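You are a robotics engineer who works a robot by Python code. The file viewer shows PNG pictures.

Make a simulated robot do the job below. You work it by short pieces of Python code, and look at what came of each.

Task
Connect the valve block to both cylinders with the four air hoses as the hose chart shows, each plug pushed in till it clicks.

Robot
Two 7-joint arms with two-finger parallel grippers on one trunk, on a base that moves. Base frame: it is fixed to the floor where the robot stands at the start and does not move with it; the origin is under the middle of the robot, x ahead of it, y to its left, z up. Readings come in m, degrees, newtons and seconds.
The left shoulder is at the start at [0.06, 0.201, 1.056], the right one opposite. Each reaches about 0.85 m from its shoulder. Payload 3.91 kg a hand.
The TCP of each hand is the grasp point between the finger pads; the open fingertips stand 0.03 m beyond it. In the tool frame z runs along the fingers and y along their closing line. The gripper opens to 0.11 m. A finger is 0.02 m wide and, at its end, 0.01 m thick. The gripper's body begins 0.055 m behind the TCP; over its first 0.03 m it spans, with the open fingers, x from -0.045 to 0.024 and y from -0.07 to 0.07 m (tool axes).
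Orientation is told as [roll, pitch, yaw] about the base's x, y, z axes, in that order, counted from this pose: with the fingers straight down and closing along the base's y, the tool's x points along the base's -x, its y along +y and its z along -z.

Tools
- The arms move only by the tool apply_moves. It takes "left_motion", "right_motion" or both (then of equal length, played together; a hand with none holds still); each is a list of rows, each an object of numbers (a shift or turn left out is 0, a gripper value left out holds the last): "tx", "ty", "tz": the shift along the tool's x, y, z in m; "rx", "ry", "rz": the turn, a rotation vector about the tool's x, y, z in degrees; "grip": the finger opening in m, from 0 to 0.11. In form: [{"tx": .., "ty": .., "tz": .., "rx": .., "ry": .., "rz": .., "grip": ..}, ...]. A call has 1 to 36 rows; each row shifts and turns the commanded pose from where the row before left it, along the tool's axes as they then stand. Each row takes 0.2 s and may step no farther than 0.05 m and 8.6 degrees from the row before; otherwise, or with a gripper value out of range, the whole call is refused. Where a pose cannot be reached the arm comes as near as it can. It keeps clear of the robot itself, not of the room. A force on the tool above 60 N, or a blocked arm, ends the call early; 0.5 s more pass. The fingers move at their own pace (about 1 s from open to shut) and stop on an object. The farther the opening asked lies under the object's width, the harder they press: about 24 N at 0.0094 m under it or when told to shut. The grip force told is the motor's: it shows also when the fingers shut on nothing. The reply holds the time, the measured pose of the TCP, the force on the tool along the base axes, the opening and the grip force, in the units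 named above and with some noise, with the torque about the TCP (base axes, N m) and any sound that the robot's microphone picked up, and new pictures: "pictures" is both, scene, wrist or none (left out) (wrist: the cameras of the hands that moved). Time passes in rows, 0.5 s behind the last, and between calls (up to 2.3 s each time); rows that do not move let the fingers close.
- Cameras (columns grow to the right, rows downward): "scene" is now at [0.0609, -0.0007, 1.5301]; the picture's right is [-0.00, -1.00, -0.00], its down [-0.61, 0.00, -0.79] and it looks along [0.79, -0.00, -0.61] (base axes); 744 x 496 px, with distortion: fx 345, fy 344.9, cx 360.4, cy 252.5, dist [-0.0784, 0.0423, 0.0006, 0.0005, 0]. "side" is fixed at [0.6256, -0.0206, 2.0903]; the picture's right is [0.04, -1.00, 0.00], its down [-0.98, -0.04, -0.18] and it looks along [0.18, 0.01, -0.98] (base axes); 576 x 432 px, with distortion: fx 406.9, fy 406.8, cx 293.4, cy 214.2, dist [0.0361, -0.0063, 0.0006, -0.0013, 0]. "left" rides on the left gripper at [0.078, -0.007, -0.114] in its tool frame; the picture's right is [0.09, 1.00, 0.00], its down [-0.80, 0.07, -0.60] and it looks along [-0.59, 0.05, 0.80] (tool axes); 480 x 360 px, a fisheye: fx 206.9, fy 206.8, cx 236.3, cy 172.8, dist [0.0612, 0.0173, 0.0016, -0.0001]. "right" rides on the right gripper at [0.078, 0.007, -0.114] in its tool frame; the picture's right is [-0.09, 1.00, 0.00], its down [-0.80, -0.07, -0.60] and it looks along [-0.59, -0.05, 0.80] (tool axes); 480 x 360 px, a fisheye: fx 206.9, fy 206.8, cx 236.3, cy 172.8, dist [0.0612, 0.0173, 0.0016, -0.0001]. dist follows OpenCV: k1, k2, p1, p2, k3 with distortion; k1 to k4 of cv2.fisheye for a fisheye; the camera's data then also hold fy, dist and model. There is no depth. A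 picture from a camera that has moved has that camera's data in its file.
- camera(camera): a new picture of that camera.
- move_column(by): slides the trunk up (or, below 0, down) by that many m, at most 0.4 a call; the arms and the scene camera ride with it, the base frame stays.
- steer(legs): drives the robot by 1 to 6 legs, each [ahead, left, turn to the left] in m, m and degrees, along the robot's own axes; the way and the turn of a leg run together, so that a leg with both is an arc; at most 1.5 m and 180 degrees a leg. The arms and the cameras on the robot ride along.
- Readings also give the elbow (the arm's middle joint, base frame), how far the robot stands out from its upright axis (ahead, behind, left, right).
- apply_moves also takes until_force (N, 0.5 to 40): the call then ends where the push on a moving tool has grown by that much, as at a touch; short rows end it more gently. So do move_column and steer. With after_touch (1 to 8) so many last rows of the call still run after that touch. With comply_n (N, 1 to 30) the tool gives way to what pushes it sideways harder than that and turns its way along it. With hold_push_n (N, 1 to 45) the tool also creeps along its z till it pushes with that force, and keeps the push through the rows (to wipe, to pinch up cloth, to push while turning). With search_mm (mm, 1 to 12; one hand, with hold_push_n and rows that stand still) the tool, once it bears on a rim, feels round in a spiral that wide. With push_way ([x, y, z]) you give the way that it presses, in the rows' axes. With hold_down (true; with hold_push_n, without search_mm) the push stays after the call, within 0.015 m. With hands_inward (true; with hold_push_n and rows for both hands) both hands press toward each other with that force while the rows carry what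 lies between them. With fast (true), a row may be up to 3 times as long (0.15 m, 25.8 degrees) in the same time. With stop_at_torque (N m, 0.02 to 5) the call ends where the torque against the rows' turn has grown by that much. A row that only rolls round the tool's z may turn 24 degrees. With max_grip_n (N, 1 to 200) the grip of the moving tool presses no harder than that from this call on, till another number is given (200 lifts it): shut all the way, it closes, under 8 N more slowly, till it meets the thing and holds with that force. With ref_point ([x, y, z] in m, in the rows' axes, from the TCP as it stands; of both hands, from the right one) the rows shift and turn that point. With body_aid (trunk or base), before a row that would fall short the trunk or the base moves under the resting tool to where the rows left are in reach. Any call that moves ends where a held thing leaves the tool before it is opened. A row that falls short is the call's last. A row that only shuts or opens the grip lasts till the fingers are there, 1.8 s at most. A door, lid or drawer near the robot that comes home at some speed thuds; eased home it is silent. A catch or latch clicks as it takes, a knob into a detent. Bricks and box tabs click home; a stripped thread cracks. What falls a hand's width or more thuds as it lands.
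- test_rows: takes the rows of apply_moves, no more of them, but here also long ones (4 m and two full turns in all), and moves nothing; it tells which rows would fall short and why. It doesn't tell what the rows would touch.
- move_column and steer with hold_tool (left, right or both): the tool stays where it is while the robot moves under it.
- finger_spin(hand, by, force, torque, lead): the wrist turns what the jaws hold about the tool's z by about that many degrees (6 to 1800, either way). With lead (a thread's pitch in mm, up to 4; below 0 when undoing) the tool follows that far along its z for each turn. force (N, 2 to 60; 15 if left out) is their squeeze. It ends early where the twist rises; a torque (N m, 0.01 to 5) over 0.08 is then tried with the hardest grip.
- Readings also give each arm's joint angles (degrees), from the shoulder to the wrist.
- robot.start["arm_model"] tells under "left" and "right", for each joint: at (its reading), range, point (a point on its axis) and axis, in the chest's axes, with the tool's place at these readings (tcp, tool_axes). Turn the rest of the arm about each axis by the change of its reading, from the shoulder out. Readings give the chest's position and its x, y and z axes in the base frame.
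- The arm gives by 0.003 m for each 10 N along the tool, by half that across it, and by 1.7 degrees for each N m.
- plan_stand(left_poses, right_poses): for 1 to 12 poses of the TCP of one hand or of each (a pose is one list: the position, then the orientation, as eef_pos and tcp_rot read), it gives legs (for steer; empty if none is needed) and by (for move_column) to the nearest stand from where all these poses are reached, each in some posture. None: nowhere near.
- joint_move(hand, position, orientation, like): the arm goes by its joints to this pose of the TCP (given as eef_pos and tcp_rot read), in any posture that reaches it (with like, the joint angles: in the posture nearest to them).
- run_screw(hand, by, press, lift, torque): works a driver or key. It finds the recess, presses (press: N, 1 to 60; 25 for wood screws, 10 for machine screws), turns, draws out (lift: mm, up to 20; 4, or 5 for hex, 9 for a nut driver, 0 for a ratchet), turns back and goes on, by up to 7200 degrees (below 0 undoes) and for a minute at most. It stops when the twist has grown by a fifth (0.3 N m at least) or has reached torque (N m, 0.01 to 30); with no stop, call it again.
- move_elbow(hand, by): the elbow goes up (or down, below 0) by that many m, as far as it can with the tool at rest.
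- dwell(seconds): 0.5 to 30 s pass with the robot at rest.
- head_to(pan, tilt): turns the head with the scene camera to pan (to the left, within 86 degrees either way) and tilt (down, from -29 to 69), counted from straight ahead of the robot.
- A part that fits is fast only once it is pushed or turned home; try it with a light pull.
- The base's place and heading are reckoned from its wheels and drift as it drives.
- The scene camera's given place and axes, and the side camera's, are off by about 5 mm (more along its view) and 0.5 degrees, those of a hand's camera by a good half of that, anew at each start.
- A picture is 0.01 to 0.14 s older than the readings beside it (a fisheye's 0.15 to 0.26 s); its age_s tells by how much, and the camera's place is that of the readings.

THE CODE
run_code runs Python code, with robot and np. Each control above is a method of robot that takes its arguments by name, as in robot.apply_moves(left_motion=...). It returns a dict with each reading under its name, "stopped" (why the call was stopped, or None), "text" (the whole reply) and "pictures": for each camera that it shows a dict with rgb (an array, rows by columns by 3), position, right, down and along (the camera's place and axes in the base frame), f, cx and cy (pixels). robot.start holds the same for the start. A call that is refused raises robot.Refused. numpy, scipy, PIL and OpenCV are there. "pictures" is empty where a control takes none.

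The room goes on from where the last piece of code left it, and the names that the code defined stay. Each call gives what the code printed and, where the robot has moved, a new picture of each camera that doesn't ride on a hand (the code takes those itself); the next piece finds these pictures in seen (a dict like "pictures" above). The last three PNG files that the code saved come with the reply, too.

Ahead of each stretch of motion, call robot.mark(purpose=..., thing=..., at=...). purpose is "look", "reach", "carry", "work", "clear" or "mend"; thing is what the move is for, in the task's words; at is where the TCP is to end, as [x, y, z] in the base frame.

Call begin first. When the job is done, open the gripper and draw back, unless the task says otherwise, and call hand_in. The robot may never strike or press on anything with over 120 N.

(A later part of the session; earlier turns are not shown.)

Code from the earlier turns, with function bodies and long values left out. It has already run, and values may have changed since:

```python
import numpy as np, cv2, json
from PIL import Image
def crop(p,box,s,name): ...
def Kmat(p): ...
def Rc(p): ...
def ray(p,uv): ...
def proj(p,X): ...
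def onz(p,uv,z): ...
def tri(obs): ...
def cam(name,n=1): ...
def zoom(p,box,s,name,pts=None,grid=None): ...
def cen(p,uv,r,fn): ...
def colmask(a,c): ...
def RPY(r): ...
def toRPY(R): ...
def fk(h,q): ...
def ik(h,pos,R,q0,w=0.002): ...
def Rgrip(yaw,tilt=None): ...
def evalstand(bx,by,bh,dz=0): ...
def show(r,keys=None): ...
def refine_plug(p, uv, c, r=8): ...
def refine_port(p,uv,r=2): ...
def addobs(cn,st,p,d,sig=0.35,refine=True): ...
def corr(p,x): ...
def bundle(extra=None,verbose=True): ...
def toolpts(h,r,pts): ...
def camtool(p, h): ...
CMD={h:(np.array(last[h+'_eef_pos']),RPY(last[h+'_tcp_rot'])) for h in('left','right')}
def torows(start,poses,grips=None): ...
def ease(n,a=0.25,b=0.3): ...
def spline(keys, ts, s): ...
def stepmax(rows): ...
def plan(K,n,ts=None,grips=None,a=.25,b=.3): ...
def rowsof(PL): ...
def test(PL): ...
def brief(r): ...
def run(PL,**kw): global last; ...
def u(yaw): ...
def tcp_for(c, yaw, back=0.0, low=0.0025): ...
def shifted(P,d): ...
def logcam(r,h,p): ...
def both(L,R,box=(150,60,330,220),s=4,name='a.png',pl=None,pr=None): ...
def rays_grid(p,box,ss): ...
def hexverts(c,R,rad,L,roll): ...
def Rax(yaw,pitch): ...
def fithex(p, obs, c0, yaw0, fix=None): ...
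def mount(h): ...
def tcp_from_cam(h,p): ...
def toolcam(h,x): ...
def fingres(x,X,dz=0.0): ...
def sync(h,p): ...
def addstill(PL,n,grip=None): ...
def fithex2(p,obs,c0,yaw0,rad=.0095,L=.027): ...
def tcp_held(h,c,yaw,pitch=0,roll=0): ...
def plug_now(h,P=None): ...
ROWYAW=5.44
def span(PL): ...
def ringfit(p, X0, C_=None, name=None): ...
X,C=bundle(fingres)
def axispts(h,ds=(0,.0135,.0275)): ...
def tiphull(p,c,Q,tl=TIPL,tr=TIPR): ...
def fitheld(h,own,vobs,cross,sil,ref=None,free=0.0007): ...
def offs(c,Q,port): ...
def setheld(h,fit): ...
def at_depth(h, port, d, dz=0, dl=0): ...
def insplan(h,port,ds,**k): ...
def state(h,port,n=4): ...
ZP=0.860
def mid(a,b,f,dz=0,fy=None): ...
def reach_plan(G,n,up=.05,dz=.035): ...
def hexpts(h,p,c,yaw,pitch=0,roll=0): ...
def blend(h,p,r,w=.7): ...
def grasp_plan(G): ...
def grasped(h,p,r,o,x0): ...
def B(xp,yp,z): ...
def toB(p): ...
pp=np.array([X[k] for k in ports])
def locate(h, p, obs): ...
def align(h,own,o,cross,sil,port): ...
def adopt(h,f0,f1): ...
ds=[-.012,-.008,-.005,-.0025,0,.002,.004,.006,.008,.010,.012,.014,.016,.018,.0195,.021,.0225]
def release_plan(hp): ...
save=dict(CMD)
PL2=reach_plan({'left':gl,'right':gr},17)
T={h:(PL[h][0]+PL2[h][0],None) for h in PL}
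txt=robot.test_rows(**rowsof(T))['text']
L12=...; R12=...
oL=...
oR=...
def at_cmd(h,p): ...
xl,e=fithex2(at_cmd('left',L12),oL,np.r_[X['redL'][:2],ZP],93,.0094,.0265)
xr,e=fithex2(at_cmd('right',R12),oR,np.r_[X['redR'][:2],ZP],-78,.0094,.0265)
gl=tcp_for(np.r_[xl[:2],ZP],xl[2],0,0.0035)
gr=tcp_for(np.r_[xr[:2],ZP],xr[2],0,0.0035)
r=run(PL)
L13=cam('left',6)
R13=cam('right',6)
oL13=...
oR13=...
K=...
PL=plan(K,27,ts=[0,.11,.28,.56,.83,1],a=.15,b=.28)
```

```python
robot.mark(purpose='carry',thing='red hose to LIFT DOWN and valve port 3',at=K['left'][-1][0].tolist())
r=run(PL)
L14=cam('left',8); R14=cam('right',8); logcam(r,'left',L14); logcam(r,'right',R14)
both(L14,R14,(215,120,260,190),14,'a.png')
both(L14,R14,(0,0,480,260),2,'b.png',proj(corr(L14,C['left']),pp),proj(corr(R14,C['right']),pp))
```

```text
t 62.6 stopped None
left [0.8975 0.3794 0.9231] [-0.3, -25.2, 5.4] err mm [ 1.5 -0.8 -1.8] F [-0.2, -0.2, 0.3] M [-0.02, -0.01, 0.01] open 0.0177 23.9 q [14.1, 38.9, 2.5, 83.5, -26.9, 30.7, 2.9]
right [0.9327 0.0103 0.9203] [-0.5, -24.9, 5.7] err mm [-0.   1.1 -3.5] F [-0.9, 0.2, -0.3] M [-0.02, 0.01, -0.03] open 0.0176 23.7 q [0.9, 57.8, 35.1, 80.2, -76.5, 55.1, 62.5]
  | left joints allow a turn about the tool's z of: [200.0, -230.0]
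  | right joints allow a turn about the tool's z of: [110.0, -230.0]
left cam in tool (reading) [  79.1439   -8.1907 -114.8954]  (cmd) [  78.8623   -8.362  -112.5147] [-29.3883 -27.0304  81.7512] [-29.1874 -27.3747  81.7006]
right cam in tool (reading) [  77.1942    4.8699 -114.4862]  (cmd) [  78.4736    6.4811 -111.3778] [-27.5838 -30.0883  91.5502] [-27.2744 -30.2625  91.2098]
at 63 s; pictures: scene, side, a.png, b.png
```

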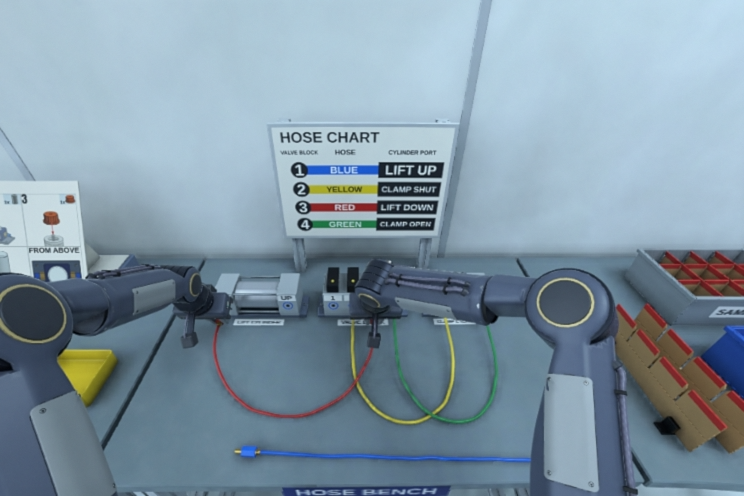

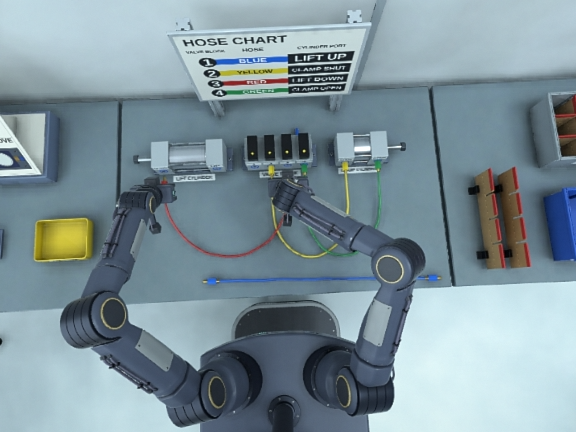

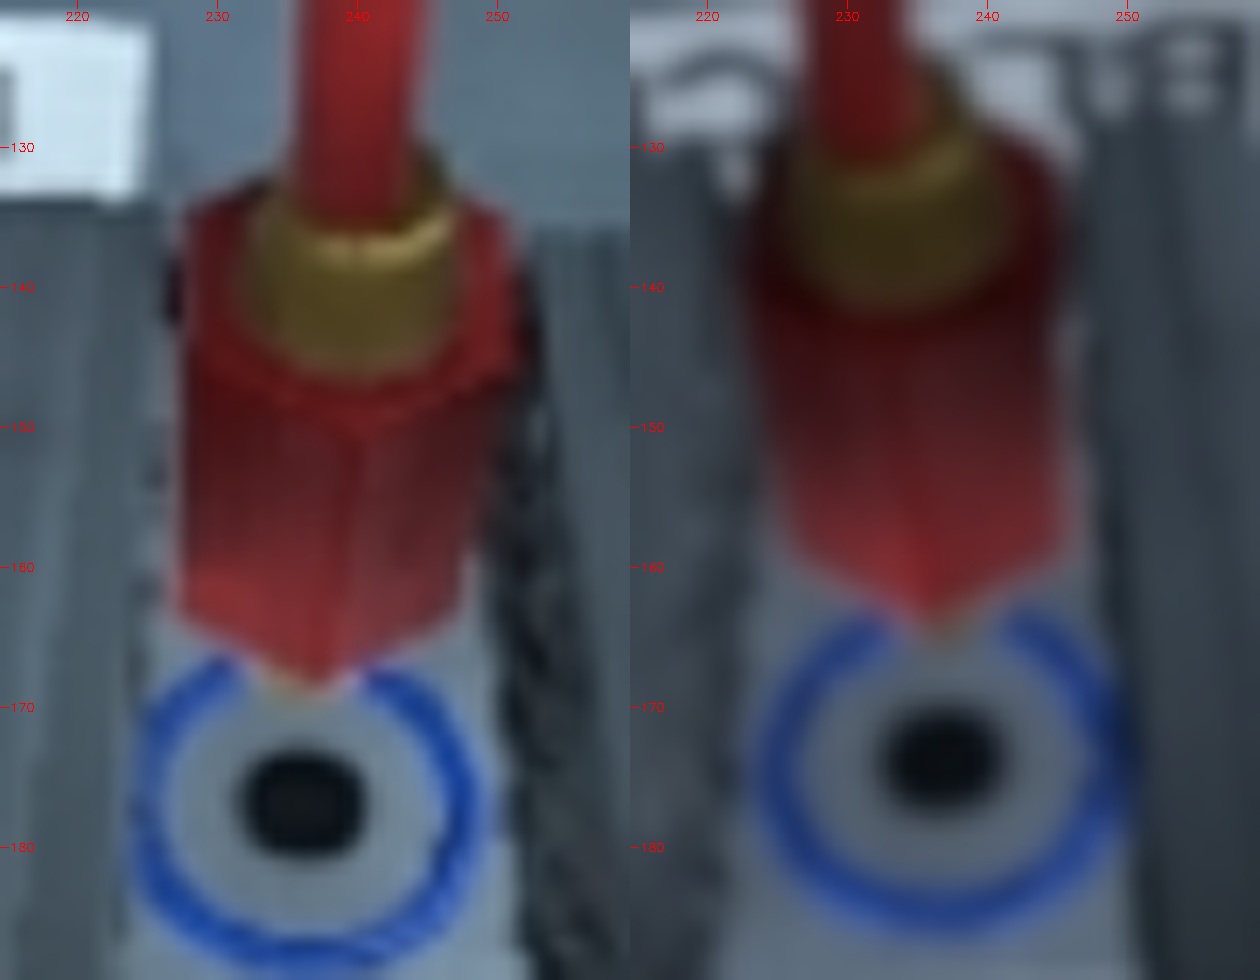

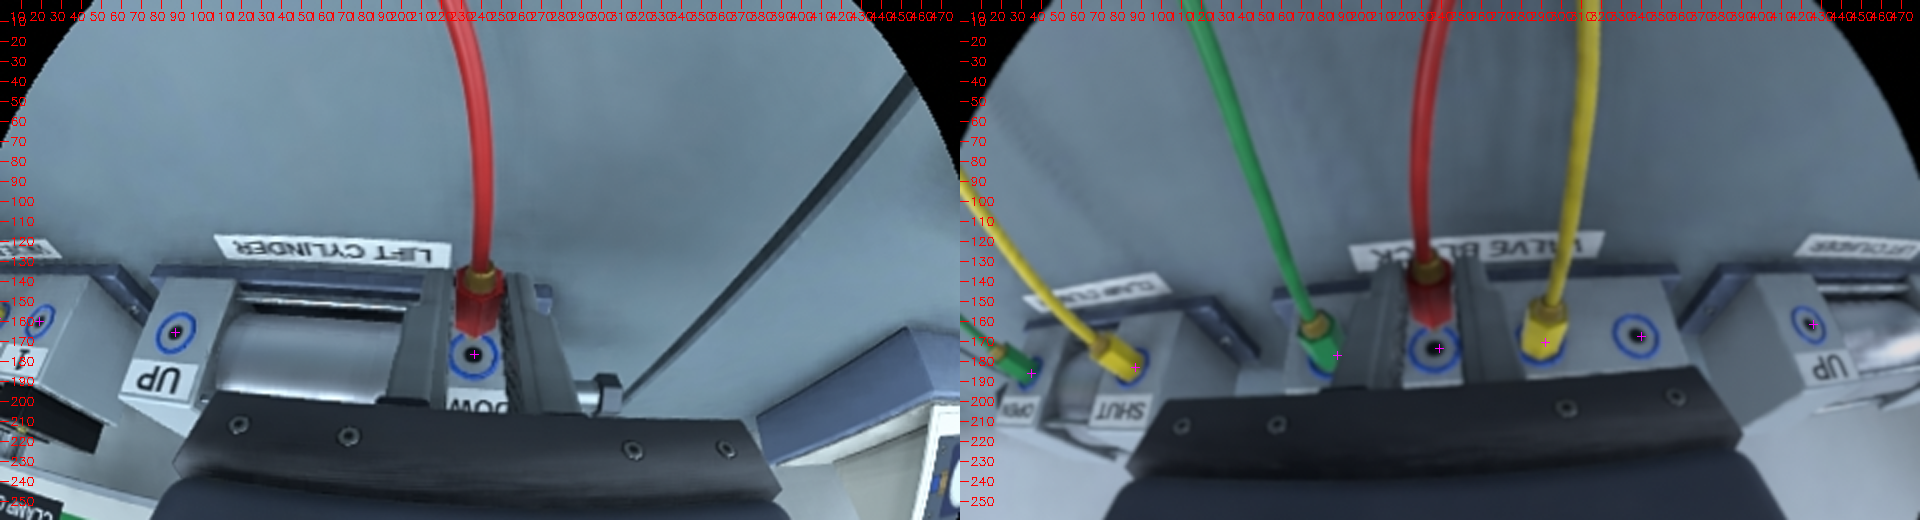

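```python
Lp=locate('left',L14,{'DOWN':refine_port(L14,(236.2,177),6),'UP':refine_port(L14,(87.3,165.5),4),'1':refine_port(L14,(19,159.5),2)})
Rp=locate('right',R14,{'3':refine_port(R14,(236.7,173.7),6),'1':refine_port(R14,(337.5,167),5),'UP':refine_port(R14,(424,161.7),3)})
oL={(0,0):(240,150.7),(0,1):(227.6,145),(0,5):(251.3,145.7),(0,4):(250.8,135),(0,2):(228,134.7),(1,0):(237.2,169.3),(1,1):(226.8,163.7),(1,5):(247.2,163.7)}
oR={(0,0):(234,145),(0,1):(222.5,139.7),(0,5):(245.5,138.7),(1,0):(236.2,164.8),(1,1):(226,159.3),(1,5):(245.8,158.8)}
fl0,fl=align('left',Lp,oL,None,None,'DOWN'); fr0,fr=align('right',Rp,oR,None,None,'3')
```

```text
left cam shift [-0.7  0.6  0.2] [-0.03  0.   -0.01] res px [ 0.06  0.03  0.02 -0.13 -0.08  0.11]
right cam shift [-0.2  1.9  0.3] [ 0.03 -0.01  0.16] res px [ 0.1   0.04 -0.    0.01  0.03 -0.05]
left prior tip-port: ahead -16.4 left -2.1 up -1.0 mm; yaw -0.2 pitch 0.1
left shift mm [-0.3537 -0.0325  0.5606] yaw,pitch,roll [ 0.5884 -1.343  -3.1919] res [-0.1  0.3  1.3  0.1 -0.4 -0.3 -1.   0.1  0.5 -0.4 -0.1 -0.8  0.6  0.1 -0.8  0.6 -0.2 -0.1  0.7  0.6 -0.2]
  own   tip-port: ahead -16.8 left -1.8 up -1.2 mm; yaw 0.4 pitch -1.2
right prior tip-port: ahead -15.6 left 1.8 up -2.1 mm; yaw 0.2 pitch -0.1
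right shift mm [0.0256 0.0167 0.1728] yaw,pitch,roll [-1.0254 -0.5041  1.8581] res [-0.3 -0.5 -0.2  0.3 -0.3  0.4 -0.1 -1.2  0.4  0.7  0.5  0.2  0.   0.   0.2 -1.  -0.1]
  own   tip-port: ahead -15.6 left 1.3 up -2.2 mm; yaw -0.8 pitch -0.6
at 63 s; pictures: none, as the robot has not moved
```

```python
adopt('left',fl0,fl); adopt('right',fr0,fr)
PL=insplan('left','DOWN',ds,dz=-.0005); PL.update(insplan('right','3',ds,dz=-.0003)); print([toRPY(PL[h][0][0][1]) for h in PL])
robot.mark(purpose='work',thing='red plugs into LIFT DOWN and valve port 3',at=PL['left'][0][-1][0].tolist())
r=run(PL,until_force=26)
L15,P=state('left','DOWN'); R15,P=state('right','3')
both(L15,R15,(195,110,285,200),8,'a.png')
```

```text
[array([  0.   , -25.985,   5.092]), array([  0.    , -25.3112,   6.1263])]
t 66.3 stopped None
left [0.9298 0.385  0.923 ] [0.5, -25.1, 5.1] err mm [-4.5  1.1 -0.9] F [-12.3, -0.5, 0.1] M [0.03, 0.27, 0.04] open 0.0177 23.9 q [13.3, 44.4, 2.7, 73.8, -26.5, 35.1, 1.9]
right [0.9646 0.0121 0.9237] [-0.1, -24.1, 6.0] err mm [-6.3 -0.7  0.4] F [-21.6, -3.0, 1.3] M [-0.07, 0.35, -0.01] open 0.0176 24.0 q [0.9, 62.3, 36.6, 70.4, -74.3, 57.5, 54.6]
  | left joints allow a turn about the tool's z of: [190.0, -220.0]
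  | right joints allow a turn about the tool's z of: [120.0, -220.0]
  | heard: snap, snap
left tip-port: ahead 17.5 left 2.1 up -1.2 mm; yaw 0.4 pitch -0.9
right tip-port: ahead 15.1 left -0.7 up 0.4 mm; yaw -0.2 pitch -1.2
at 66 s; pictures: scene, side, a.png
```

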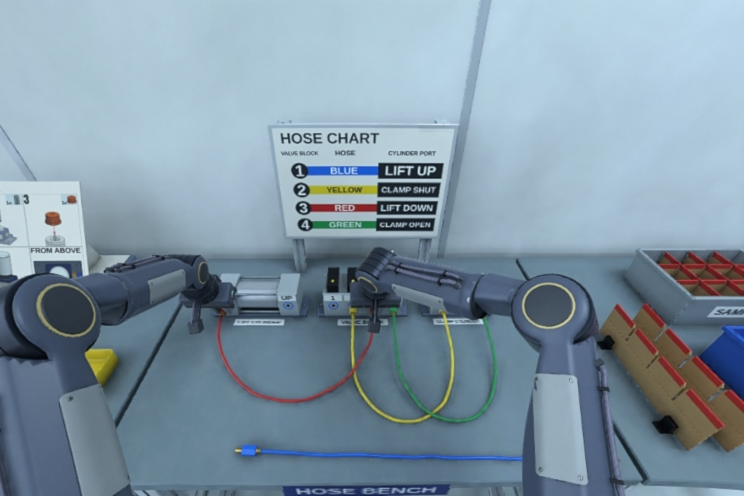

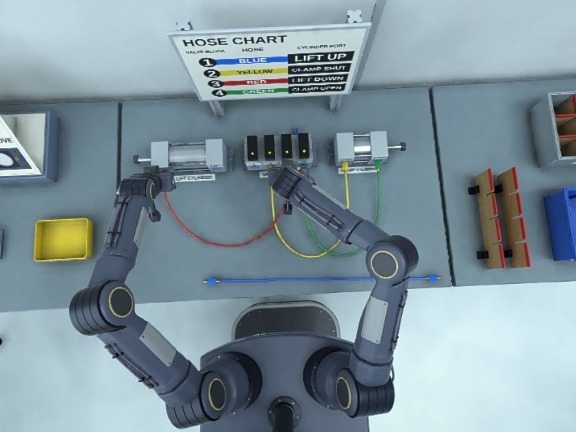

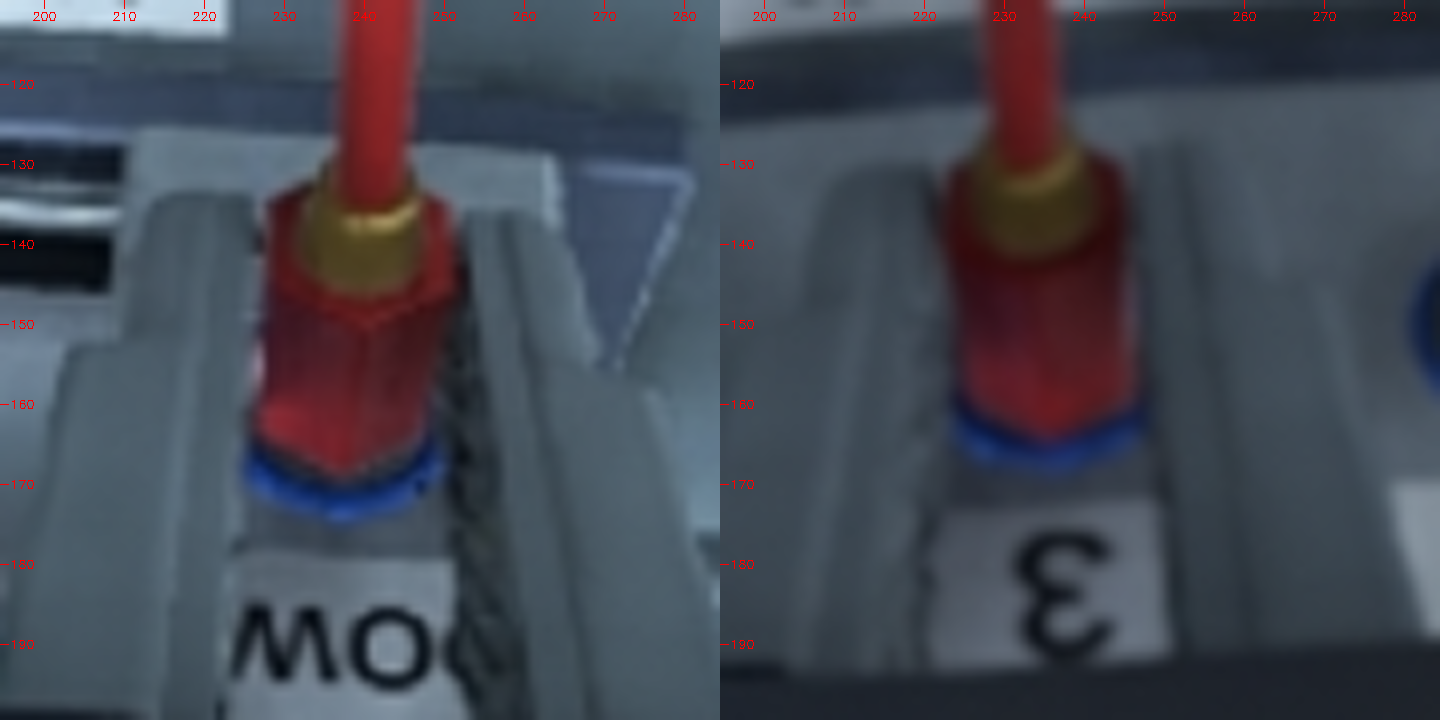

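```python
PL=insplan('left','DOWN',[.024,.025,.025,.025],dz=-.0005); PL.update(insplan('right','3',[.020,.0175,.016,.016],dz=-.0003))
r=run(PL,until_force=24)
L16,P=state('left','DOWN'); R16,P=state('right','3')
both(L15,L16,(215,140,260,190),14,'a.png')
```

```text
t 67.3 stopped None
left [0.93   0.3846 0.9232] [0.4, -24.9, 5.1] err mm [-6.8  0.5 -0.7] F [-20.1, -2.3, 3.7] M [0.02, 0.26, -0.06] open 0.0177 24.0 q [13.3, 44.5, 2.9, 73.5, -26.4, 35.6, 1.6]
right [0.9644 0.0119 0.9232] [0.0, -24.9, 6.1] err mm [-0.  -0.3 -0.1] F [-5.2, 1.0, -1.0] M [0.03, 0.2, 0.06] open 0.0176 23.9 q [1.1, 61.8, 36.4, 71.5, -74.9, 56.4, 55.5]
  | left joints allow a turn about the tool's z of: [190.0, -220.0]
  | right joints allow a turn about the tool's z of: [120.0, -230.0]
left tip-port: ahead 17.4 left 1.0 up -0.8 mm; yaw 0.2 pitch -1.2
right tip-port: ahead 14.4 left 0.0 up -0.9 mm; yaw 0.1 pitch -0.5
at 67 s; pictures: scene, side, a.png
```

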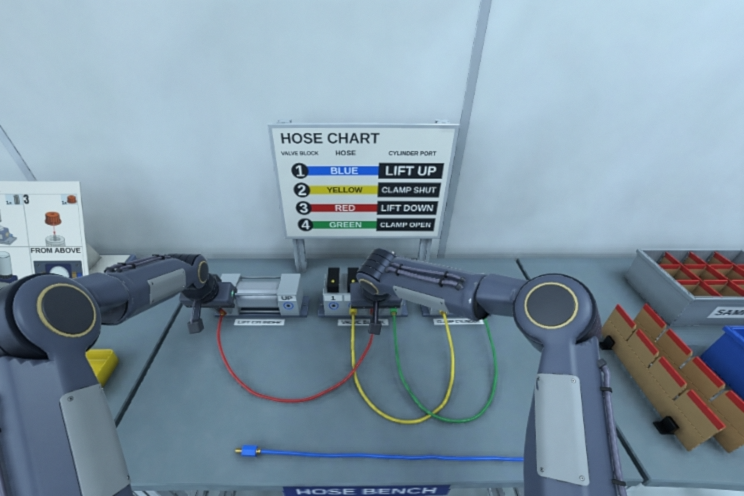

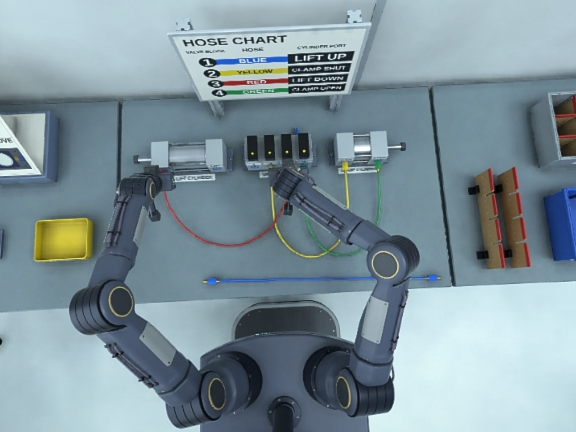

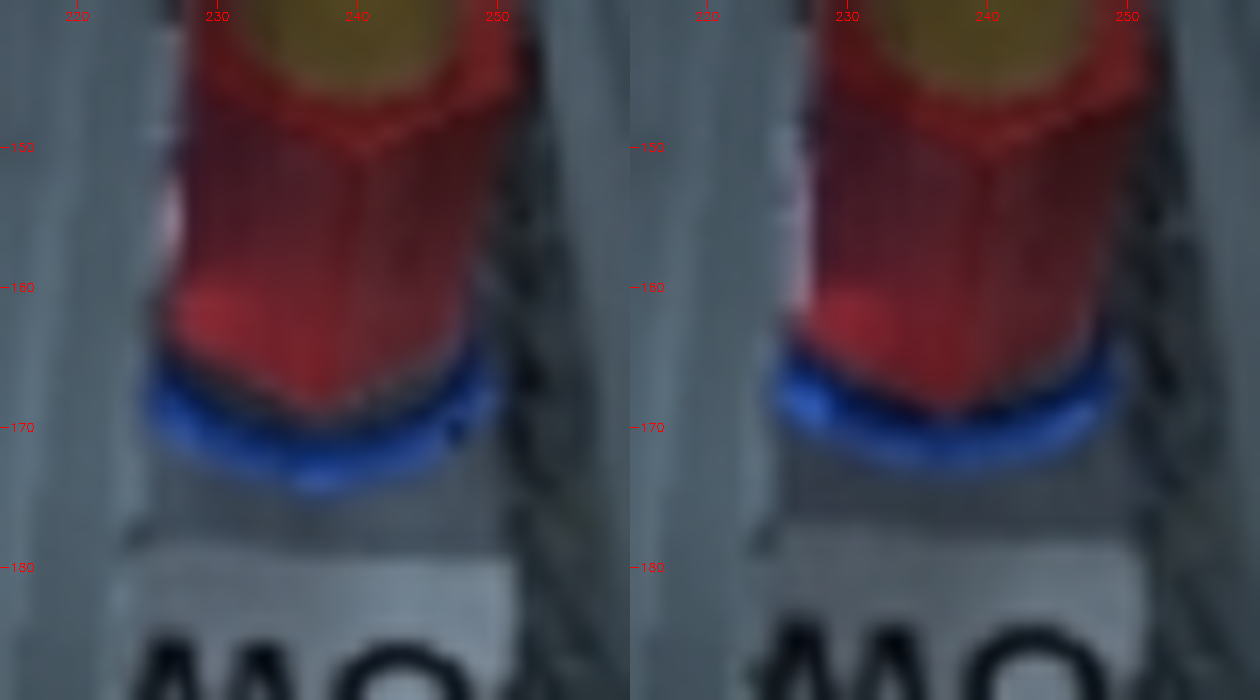

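```python
PL=insplan('left','DOWN',[.0215,.018,.0155,.0142,.0142,.0142,.0142],dz=-.0005); PL.update(insplan('right','3',[.015,.0135,.012,.0112,.0112,.0112,.0112],dz=-.0005))
robot.mark(purpose='work',thing='light pull on both red plugs',at=PL['left'][0][-1][0].tolist())
r=run(PL)
L16,P=state('left','DOWN'); R16,P=state('right','3')
both(L16,R16,(195,110,285,200),8,'a.png')
```

```text
t 68.8 stopped None
left [0.9299 0.3846 0.9235] [0.5, -26.1, 5.2] err mm [ 3.9  1.5 -0.4] F [3.7, 2.7, -0.6] M [0.03, -0.03, 0.03] open 0.0177 23.6 q [13.2, 43.2, 2.4, 76.1, -26.8, 32.8, 2.4]
right [0.9631 0.0114 0.9237] [0.1, -25.4, 6.1] err mm [ 3.4 -0.4  0.6] F [5.4, 3.4, -0.8] M [0.02, 0.01, 0.07] open 0.0176 24.0 q [1.2, 60.8, 36.1, 73.3, -75.7, 55.5, 57.0]
  | left joints allow a turn about the tool's z of: [190.0, -220.0]
  | right joints allow a turn about the tool's z of: [120.0, -230.0]
left tip-port: ahead 17.3 left 1.7 up -0.9 mm; yaw 0.2 pitch 0.2
right tip-port: ahead 14.9 left -1.3 up -1.7 mm; yaw -0.1 pitch 0.0
at 69 s; pictures: scene, side, a.png
```

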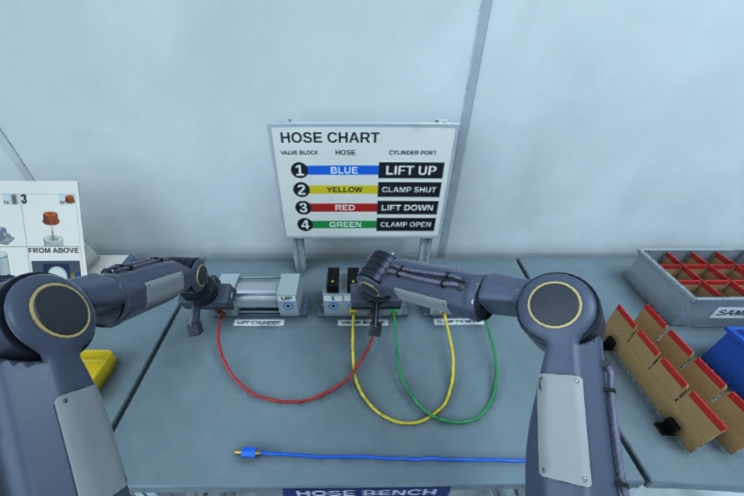

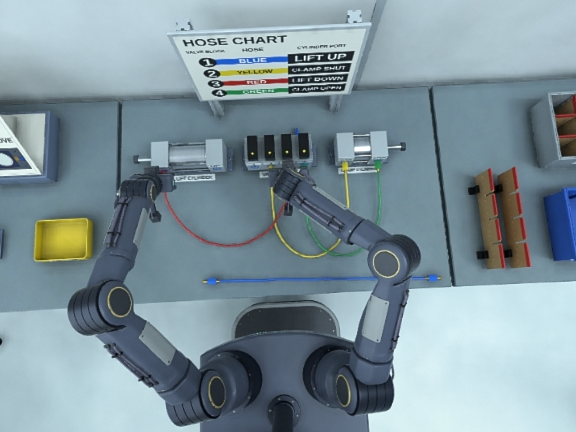

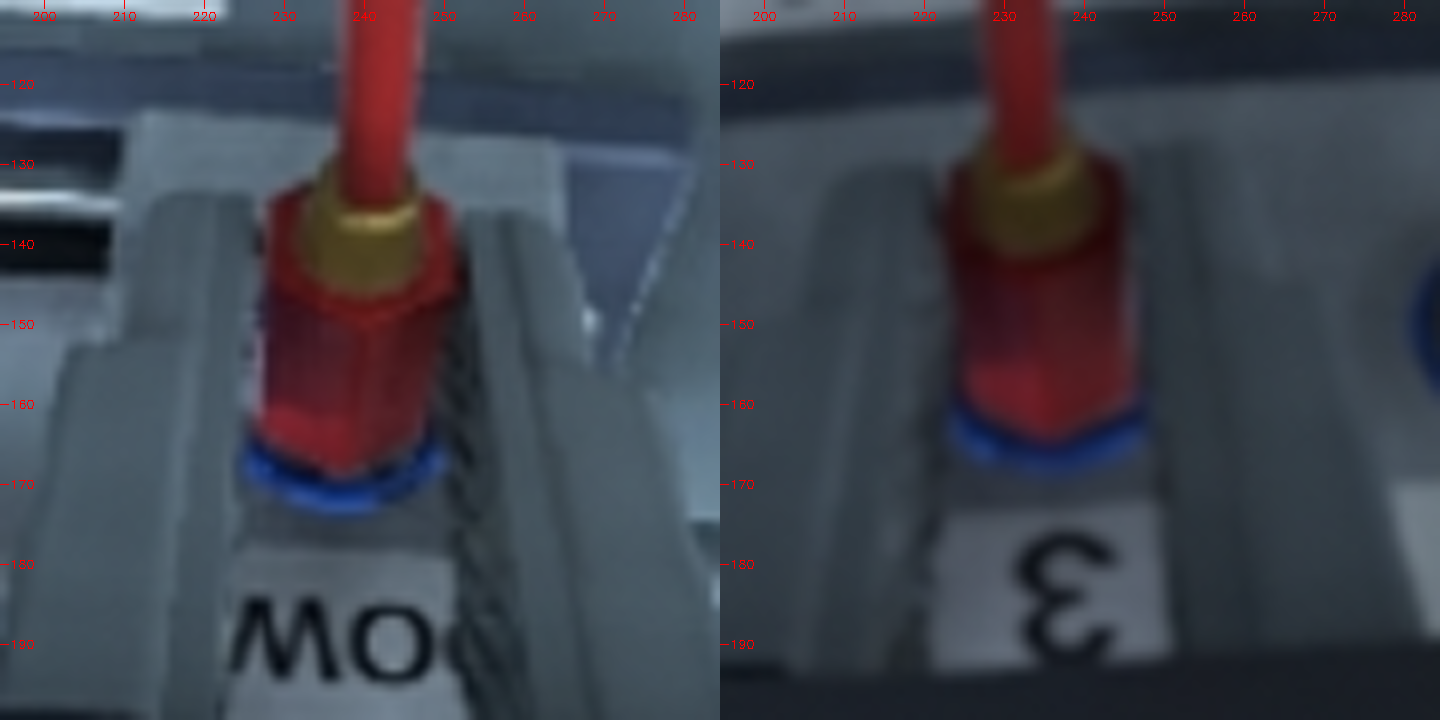

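```python
PL=release_plan({'left':('DOWN',.0172,-.0005),'right':('3',.0146,-.0005)})
gl=tcp_for(np.r_[X['blueL'][:2],ZP],94.5,0,0.0035); gr=tcp_for(np.r_[X['blueR'][:2],ZP],-87,0,0.0035)
save=dict(CMD)
for h in PL: CMD[h]=PL[h][0][-1]
PL2=reach_plan({'left':gl,'right':gr},18); CMD.update(save)
T={h:(PL[h][0]+PL2[h][0],None) for h in PL}; txt=robot.test_rows(**rowsof(T))['text']; print(txt,[stepmax(v) for v in rowsof(T).values()])
if 'every row is in reach' in txt:
    robot.mark(purpose='clear',thing='red hose plugs',at=PL['left'][0][-1][0].tolist())
    r=run(PL)
    robot.mark(purpose='reach',thing='both plugs of the blue hose',at=gl[0].tolist())
    r=run(PL2)
    L17=cam('left',6); R17=cam('right',6); logcam(r,'left',L17); logcam(r,'right',R17)
    Image.fromarray(np.hstack([zoom(L17,(215,72,260,127),16,None,None,5),zoom(R17,(215,72,260,127),16,None,None,5)])).save('a.png')
    both(L17,R17,(0,0,480,260),2,'b.png')
```

```text
every row is in reach [(np.float64(0.024104003569496987), np.float64(6.261818527949654)), (np.float64(0.03672482543854633), np.float64(6.521870919275223))]
t 70.9 stopped None
left [0.9162 0.3815 0.9503] [0.4, -25.9, 5.1] err mm [ 0.3 -0.7 -0.6] F [-0.1, -0.3, -0.3] M [0.0, 0.03, 0.01] open 0.0404 0.0 q [12.6, 39.0, 2.7, 78.3, -26.2, 35.1, 2.2]
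right [0.9501 0.0095 0.9486] [0.0, -25.3, 6.2] err mm [-0.2 -1.2 -1.6] F [0.4, 0.1, -0.8] M [0.0, -0.04, -0.02] open 0.0402 0.1 q [0.8, 57.4, 36.9, 75.3, -73.7, 57.4, 56.8]
  | left joints allow a turn about the tool's z of: [190.0, -220.0]
  | right joints allow a turn about the tool's z of: [120.0, -230.0]
t 75.5 stopped None
left [0.6345 0.2126 0.932 ] [-0.2, -25.3, 94.7] err mm [ 0.2  1.2 -1.7] F [0.3, 0.6, -0.4] M [-0.02, 0.02, -0.02] open 0.0425 0.2 q [-50.8, 31.4, -33.6, 125.2, -34.7, 49.5, 136.1]
right [ 0.6686 -0.4208  0.9319] [0.2, -24.8, -87.3] err mm [-2.3  1.1 -1.8] F [0.0, -0.3, -0.5] M [-0.03, -0.02, -0.03] open 0.0424 0.0 q [37.0, 11.1, 11.9, 123.8, -67.2, 46.8, 116.5]
  | left joints allow a turn about the tool's z of: [330.0, -120.0]
  | right joints allow a turn about the tool's z of: [50.0, -290.0]
left cam in tool (reading) [  78.0713   -8.0167 -114.967 ]  (cmd) [  78.2802   -8.3086 -112.5373] [-29.3752 -26.8784  81.8704] [-29.5343 -27.1412  81.6035]
right cam in tool (reading) [  77.8368    6.839  -111.9523]  (cmd) [  79.2544    4.809  -111.1158] [-27.5636 -30.1773  91.5298] [-27.4017 -30.0549  91.8476]
at 76 s; pictures: scene, side, a.png, b.png
```

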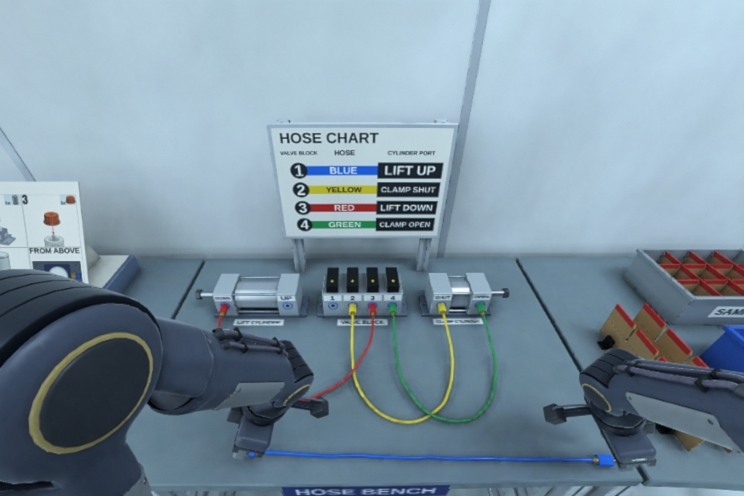

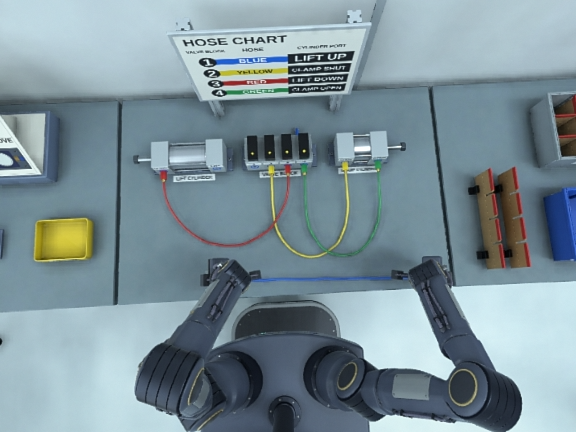

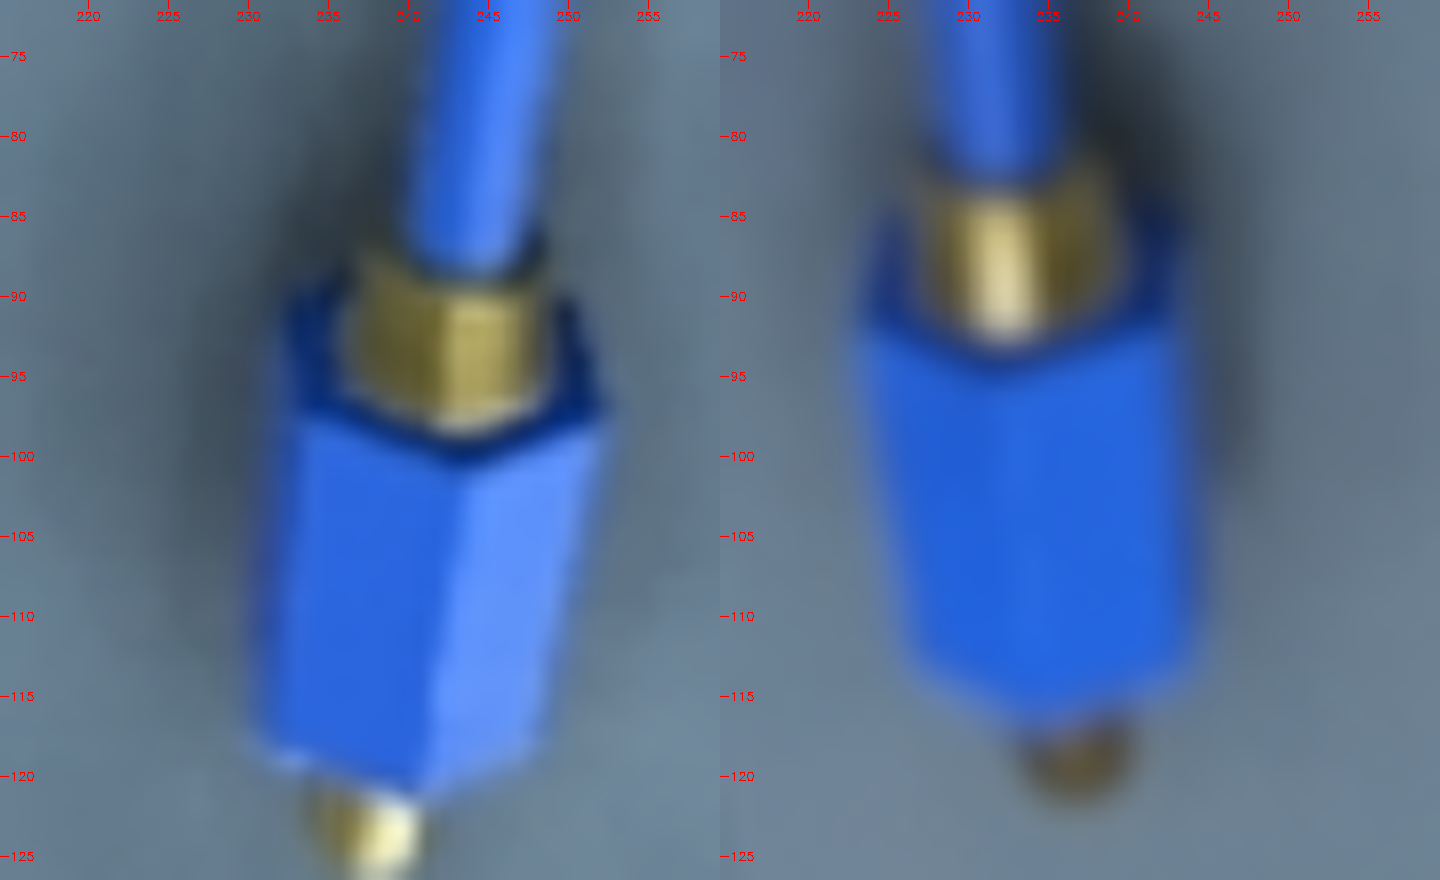

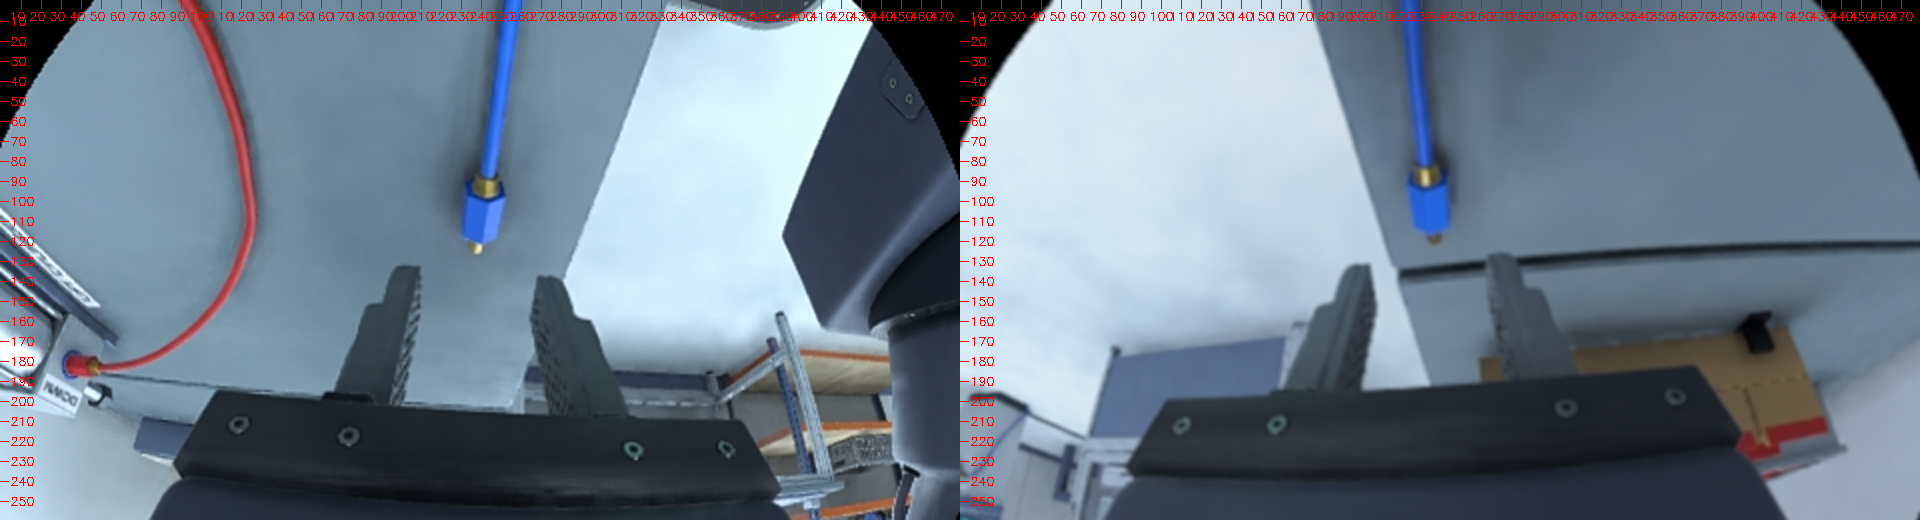

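```python
oL={(0,0):(243.5,101),(0,1):(233,97),(0,5):(252.5,97.5),(0,4):(250.5,90),(0,2):(231.7,89),(1,0):(240.7,122),(1,1):(230.7,118.3),(1,5):(248.3,118.8)}
oR={(0,0):(232,95.5),(0,1):(223,91.5),(0,5):(242.7,91.8),(0,2):(224.5,84),(0,4):(243.5,84),(1,0):(234.5,117.5),(1,1):(226.5,113.7),(1,5):(244,113.8)}
blend('left',L17,r,.8); blend('right',R17,r,.8)
xl,e=fithex2(at_cmd('left',L17),oL,np.r_[X['blueL'][:2],ZP],94,.0094,.0265); print(xl,e)
xr,e=fithex2(at_cmd('right',R17),oR,np.r_[X['blueR'][:2],ZP],-87,.0094,.0265); print(xr,e)
gl=tcp_for(np.r_[xl[:2],ZP],xl[2],0,0.0033); gr=tcp_for(np.r_[xr[:2],ZP],xr[2],0,0.0033); print(gl[0],gr[0])
PL=grasp_plan({'left':gl,'right':gr})
r=run(PL)
L18=cam('left',6); R18=cam('right',6); logcam(r,'left',L18); logcam(r,'right',R18)
both(L18,R18,(215,120,260,175),16,'a.png')
```

```text
left meas-cmd mm [ 0.8  1.  -1.2] deg [ 0.24 -0.15  0.12]
right meas-cmd mm [-2.2  0.6 -2.6] deg [ 0.23 -0.16 -0.23]
[ 0.6332  0.2241 94.238  -7.3799] [-0.1 -0.3  0.  -0.1 -0.2 -0.4  0.3  0.   0.4  0.8 -0.6  0.1  0.3  0.2 -0.1 -0.5]
[  0.6712  -0.4315 -87.4811   8.0571] [ 0.1 -0.4  0.1 -0.1 -0.2 -0.3  0.1  0.6 -0.1  0.6  0.1 -0.2 -0.  -0.2 -0.1  0. ]
[0.6342 0.2114 0.8839] [ 0.6706 -0.4188  0.8839]
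t 78.3 stopped None
left [0.6361 0.2108 0.8827] [0.1, -24.9, 94.2] err mm [ 1.9 -0.6 -1.2] F [-0.6, 0.2, 0.5] M [0.02, -0.01, -0.01] open 0.0178 23.8 q [-47.6, 41.0, -33.2, 126.6, -35.5, 38.6, 139.4]
right [ 0.6713 -0.4191  0.885 ] [0.0, -24.9, -87.6] err mm [ 0.7 -0.3  1.1] F [-0.4, 0.2, 0.9] M [-0.01, 0.0, 0.0] open 0.0177 23.6 q [38.8, 19.7, 11.9, 124.7, -78.6, 44.3, 129.0]
  | left joints allow a turn about the tool's z of: [340.0, -120.0]
  | right joints allow a turn about the tool's z of: [40.0, -300.0]
left cam in tool (reading) [  78.2285   -4.4932 -114.266 ]  (cmd) [  79.2442   -6.494  -113.6488] [-29.4868 -27.0288  81.8063] [-29.4748 -26.9016  81.8844]
right cam in tool (reading) [  77.8607    5.9488 -112.654 ]  (cmd) [  76.9168    6.8779 -113.6669] [-27.6281 -30.2132  91.4474] [-27.4872 -30.2105  91.5504]
at 78 s; pictures: scene, side, a.png
```

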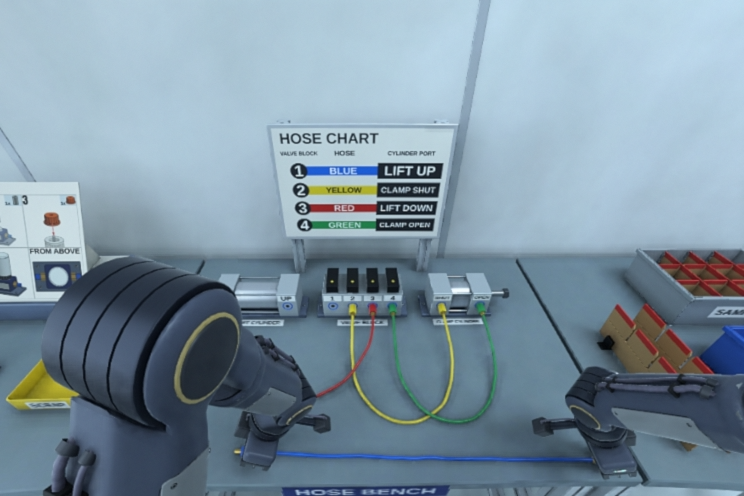

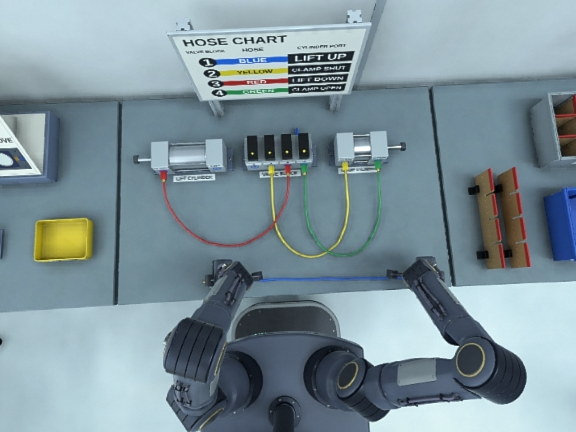

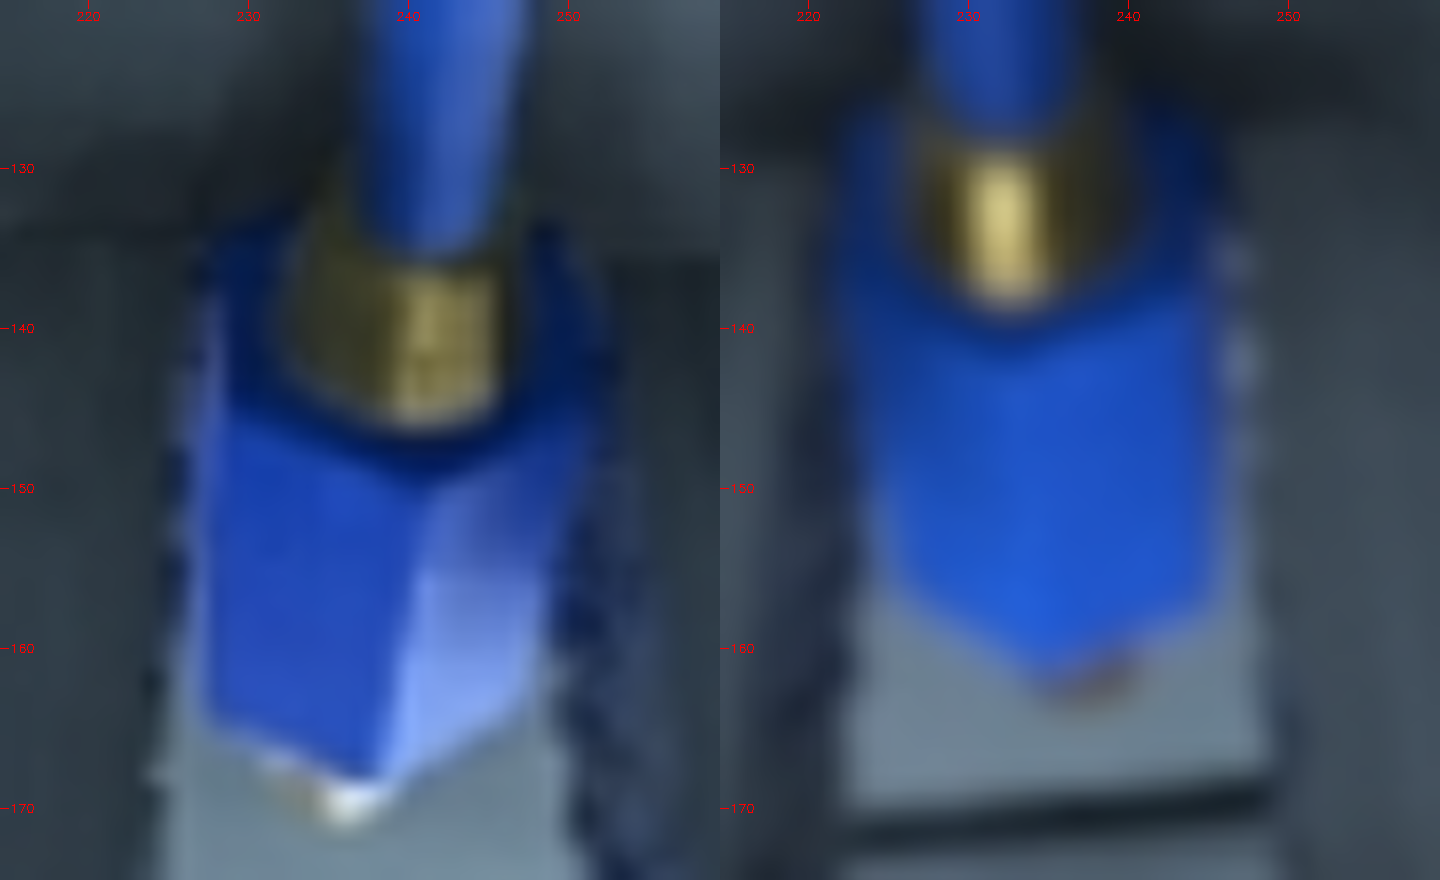

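```python
oL18={(0,0):(241,150.3),(0,1):(228.5,145.7),(0,5):(252,144.5),(0,4):(249.7,134),(0,2):(226.7,134.5),(1,0):(238,169.5),(1,1):(227.2,164.8),(1,5):(247.5,163.5)}
oR18={(0,0):(232.3,142.5),(0,1):(221.5,136),(0,5):(245,137.5),(0,2):(223,126),(0,4):(246,127),(1,0):(235,162.8),(1,1):(225.7,156.5),(1,5):(245.5,157.5)}
grasped('left',L18,r,oL18,xl); grasped('right',R18,r,oR18,xr)
print(toB(plug_now('left')[0]),toB(plug_now('right')[0]))
K={'left':[tcp_held('left',B(.662,.166,.915),91),tcp_held('left',B(.735,.185,.985),78),tcp_held('left',B(.85,.225,1.0),42),tcp_held('left',B(.912,.235,.96),13),tcp_held('left',B(.93,.232,.93),ROWYAW)],
   'right':[tcp_held('right',B(.64,-.485,.915),-84),tcp_held('right',B(.72,-.435,.985),-70),tcp_held('right',B(.85,-.21,1.0),-30),tcp_held('right',B(.922,.006,.95),-1),at_depth('right','1',-.016)]}
PL=plan(K,29,ts=[0,.10,.27,.55,.83,1],a=.15,b=.28); addstill(PL,1); test(PL); print(span({'left':([CMD['left']],0),'right':([CMD['right']],0)}),span(PL))
print(np.round([toB(plug_now('right',P)[0]) for P in PL['right'][0]],3)[14:])
T={'left':(PL['left'][0]+[PL['left'][0][-1]]*2,None),'right':(PL['right'][0]+[at_depth('right','1',d) for d in(0,.025)],None)}; test(T)
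```

```text
left meas-cmd mm [ 0.5 -0.8 -0.9] deg [-0.07  0.08  0.02]
left [ 0.633   0.2236 94.8327 -8.4192] [-0.   0.1  0.  -0.2 -0.4 -0.2 -0.1 -0.1  0.6  0.4  0.  -0.2  0.1  0.  -0.2  0.1] in tool [-1.7762  0.2114 26.4649]
right meas-cmd mm [ 0.4 -0.7  0.8] deg [ 0.08  0.03 -0.1 ]
right [  0.6713  -0.4314 -88.4495   8.0983] [ 0.  -0.4  0.1  0.3 -0.3 -0.2  0.5  0.2 -0.2  0.1 -0.1 -0.6 -0.1  0.2  0.1  0.3] in tool [-0.5609 -0.0363 27.1422]
[0.6517 0.1627 0.8601] [ 0.6274 -0.4929  0.86  ]
{'left_motion': array([0.029, 6.037]), 'right_motion': array([0.044, 6.809])}
every row is in reach
[0.612] [0.612 0.612 0.611 0.608 0.605 0.599 0.591 0.581 0.567 0.547 0.521 0.493 0.462 0.432 0.403 0.37  0.335 0.299 0.267 0.241 0.226 0.221 0.218 0.216 0.215 0.214
 0.214 0.214 0.214 0.214]
[[ 0.853 -0.202  1.   ]
 [ 0.867 -0.164  0.997]
 [ 0.88  -0.122  0.991]
 [ 0.892 -0.081  0.983]
 [ 0.903 -0.044  0.974]
 [ 0.912 -0.014  0.963]
 [ 0.92   0.004  0.953]
 [ 0.926  0.01   0.943]
 [ 0.931  0.014  0.934]
 [ 0.935  0.017  0.925]
 [ 0.937  0.019  0.917]
 [ 0.94   0.02   0.911]
 [ 0.941  0.02   0.906]
 [ 0.942  0.02   0.902]
 [ 0.943  0.02   0.9  ]
 [ 0.943  0.02   0.9  ]]
{'left_motion': array([0.029, 6.037]), 'right_motion': array([0.044, 6.809])}
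every row is in reach
at 78 s; pictures: scene, side
```

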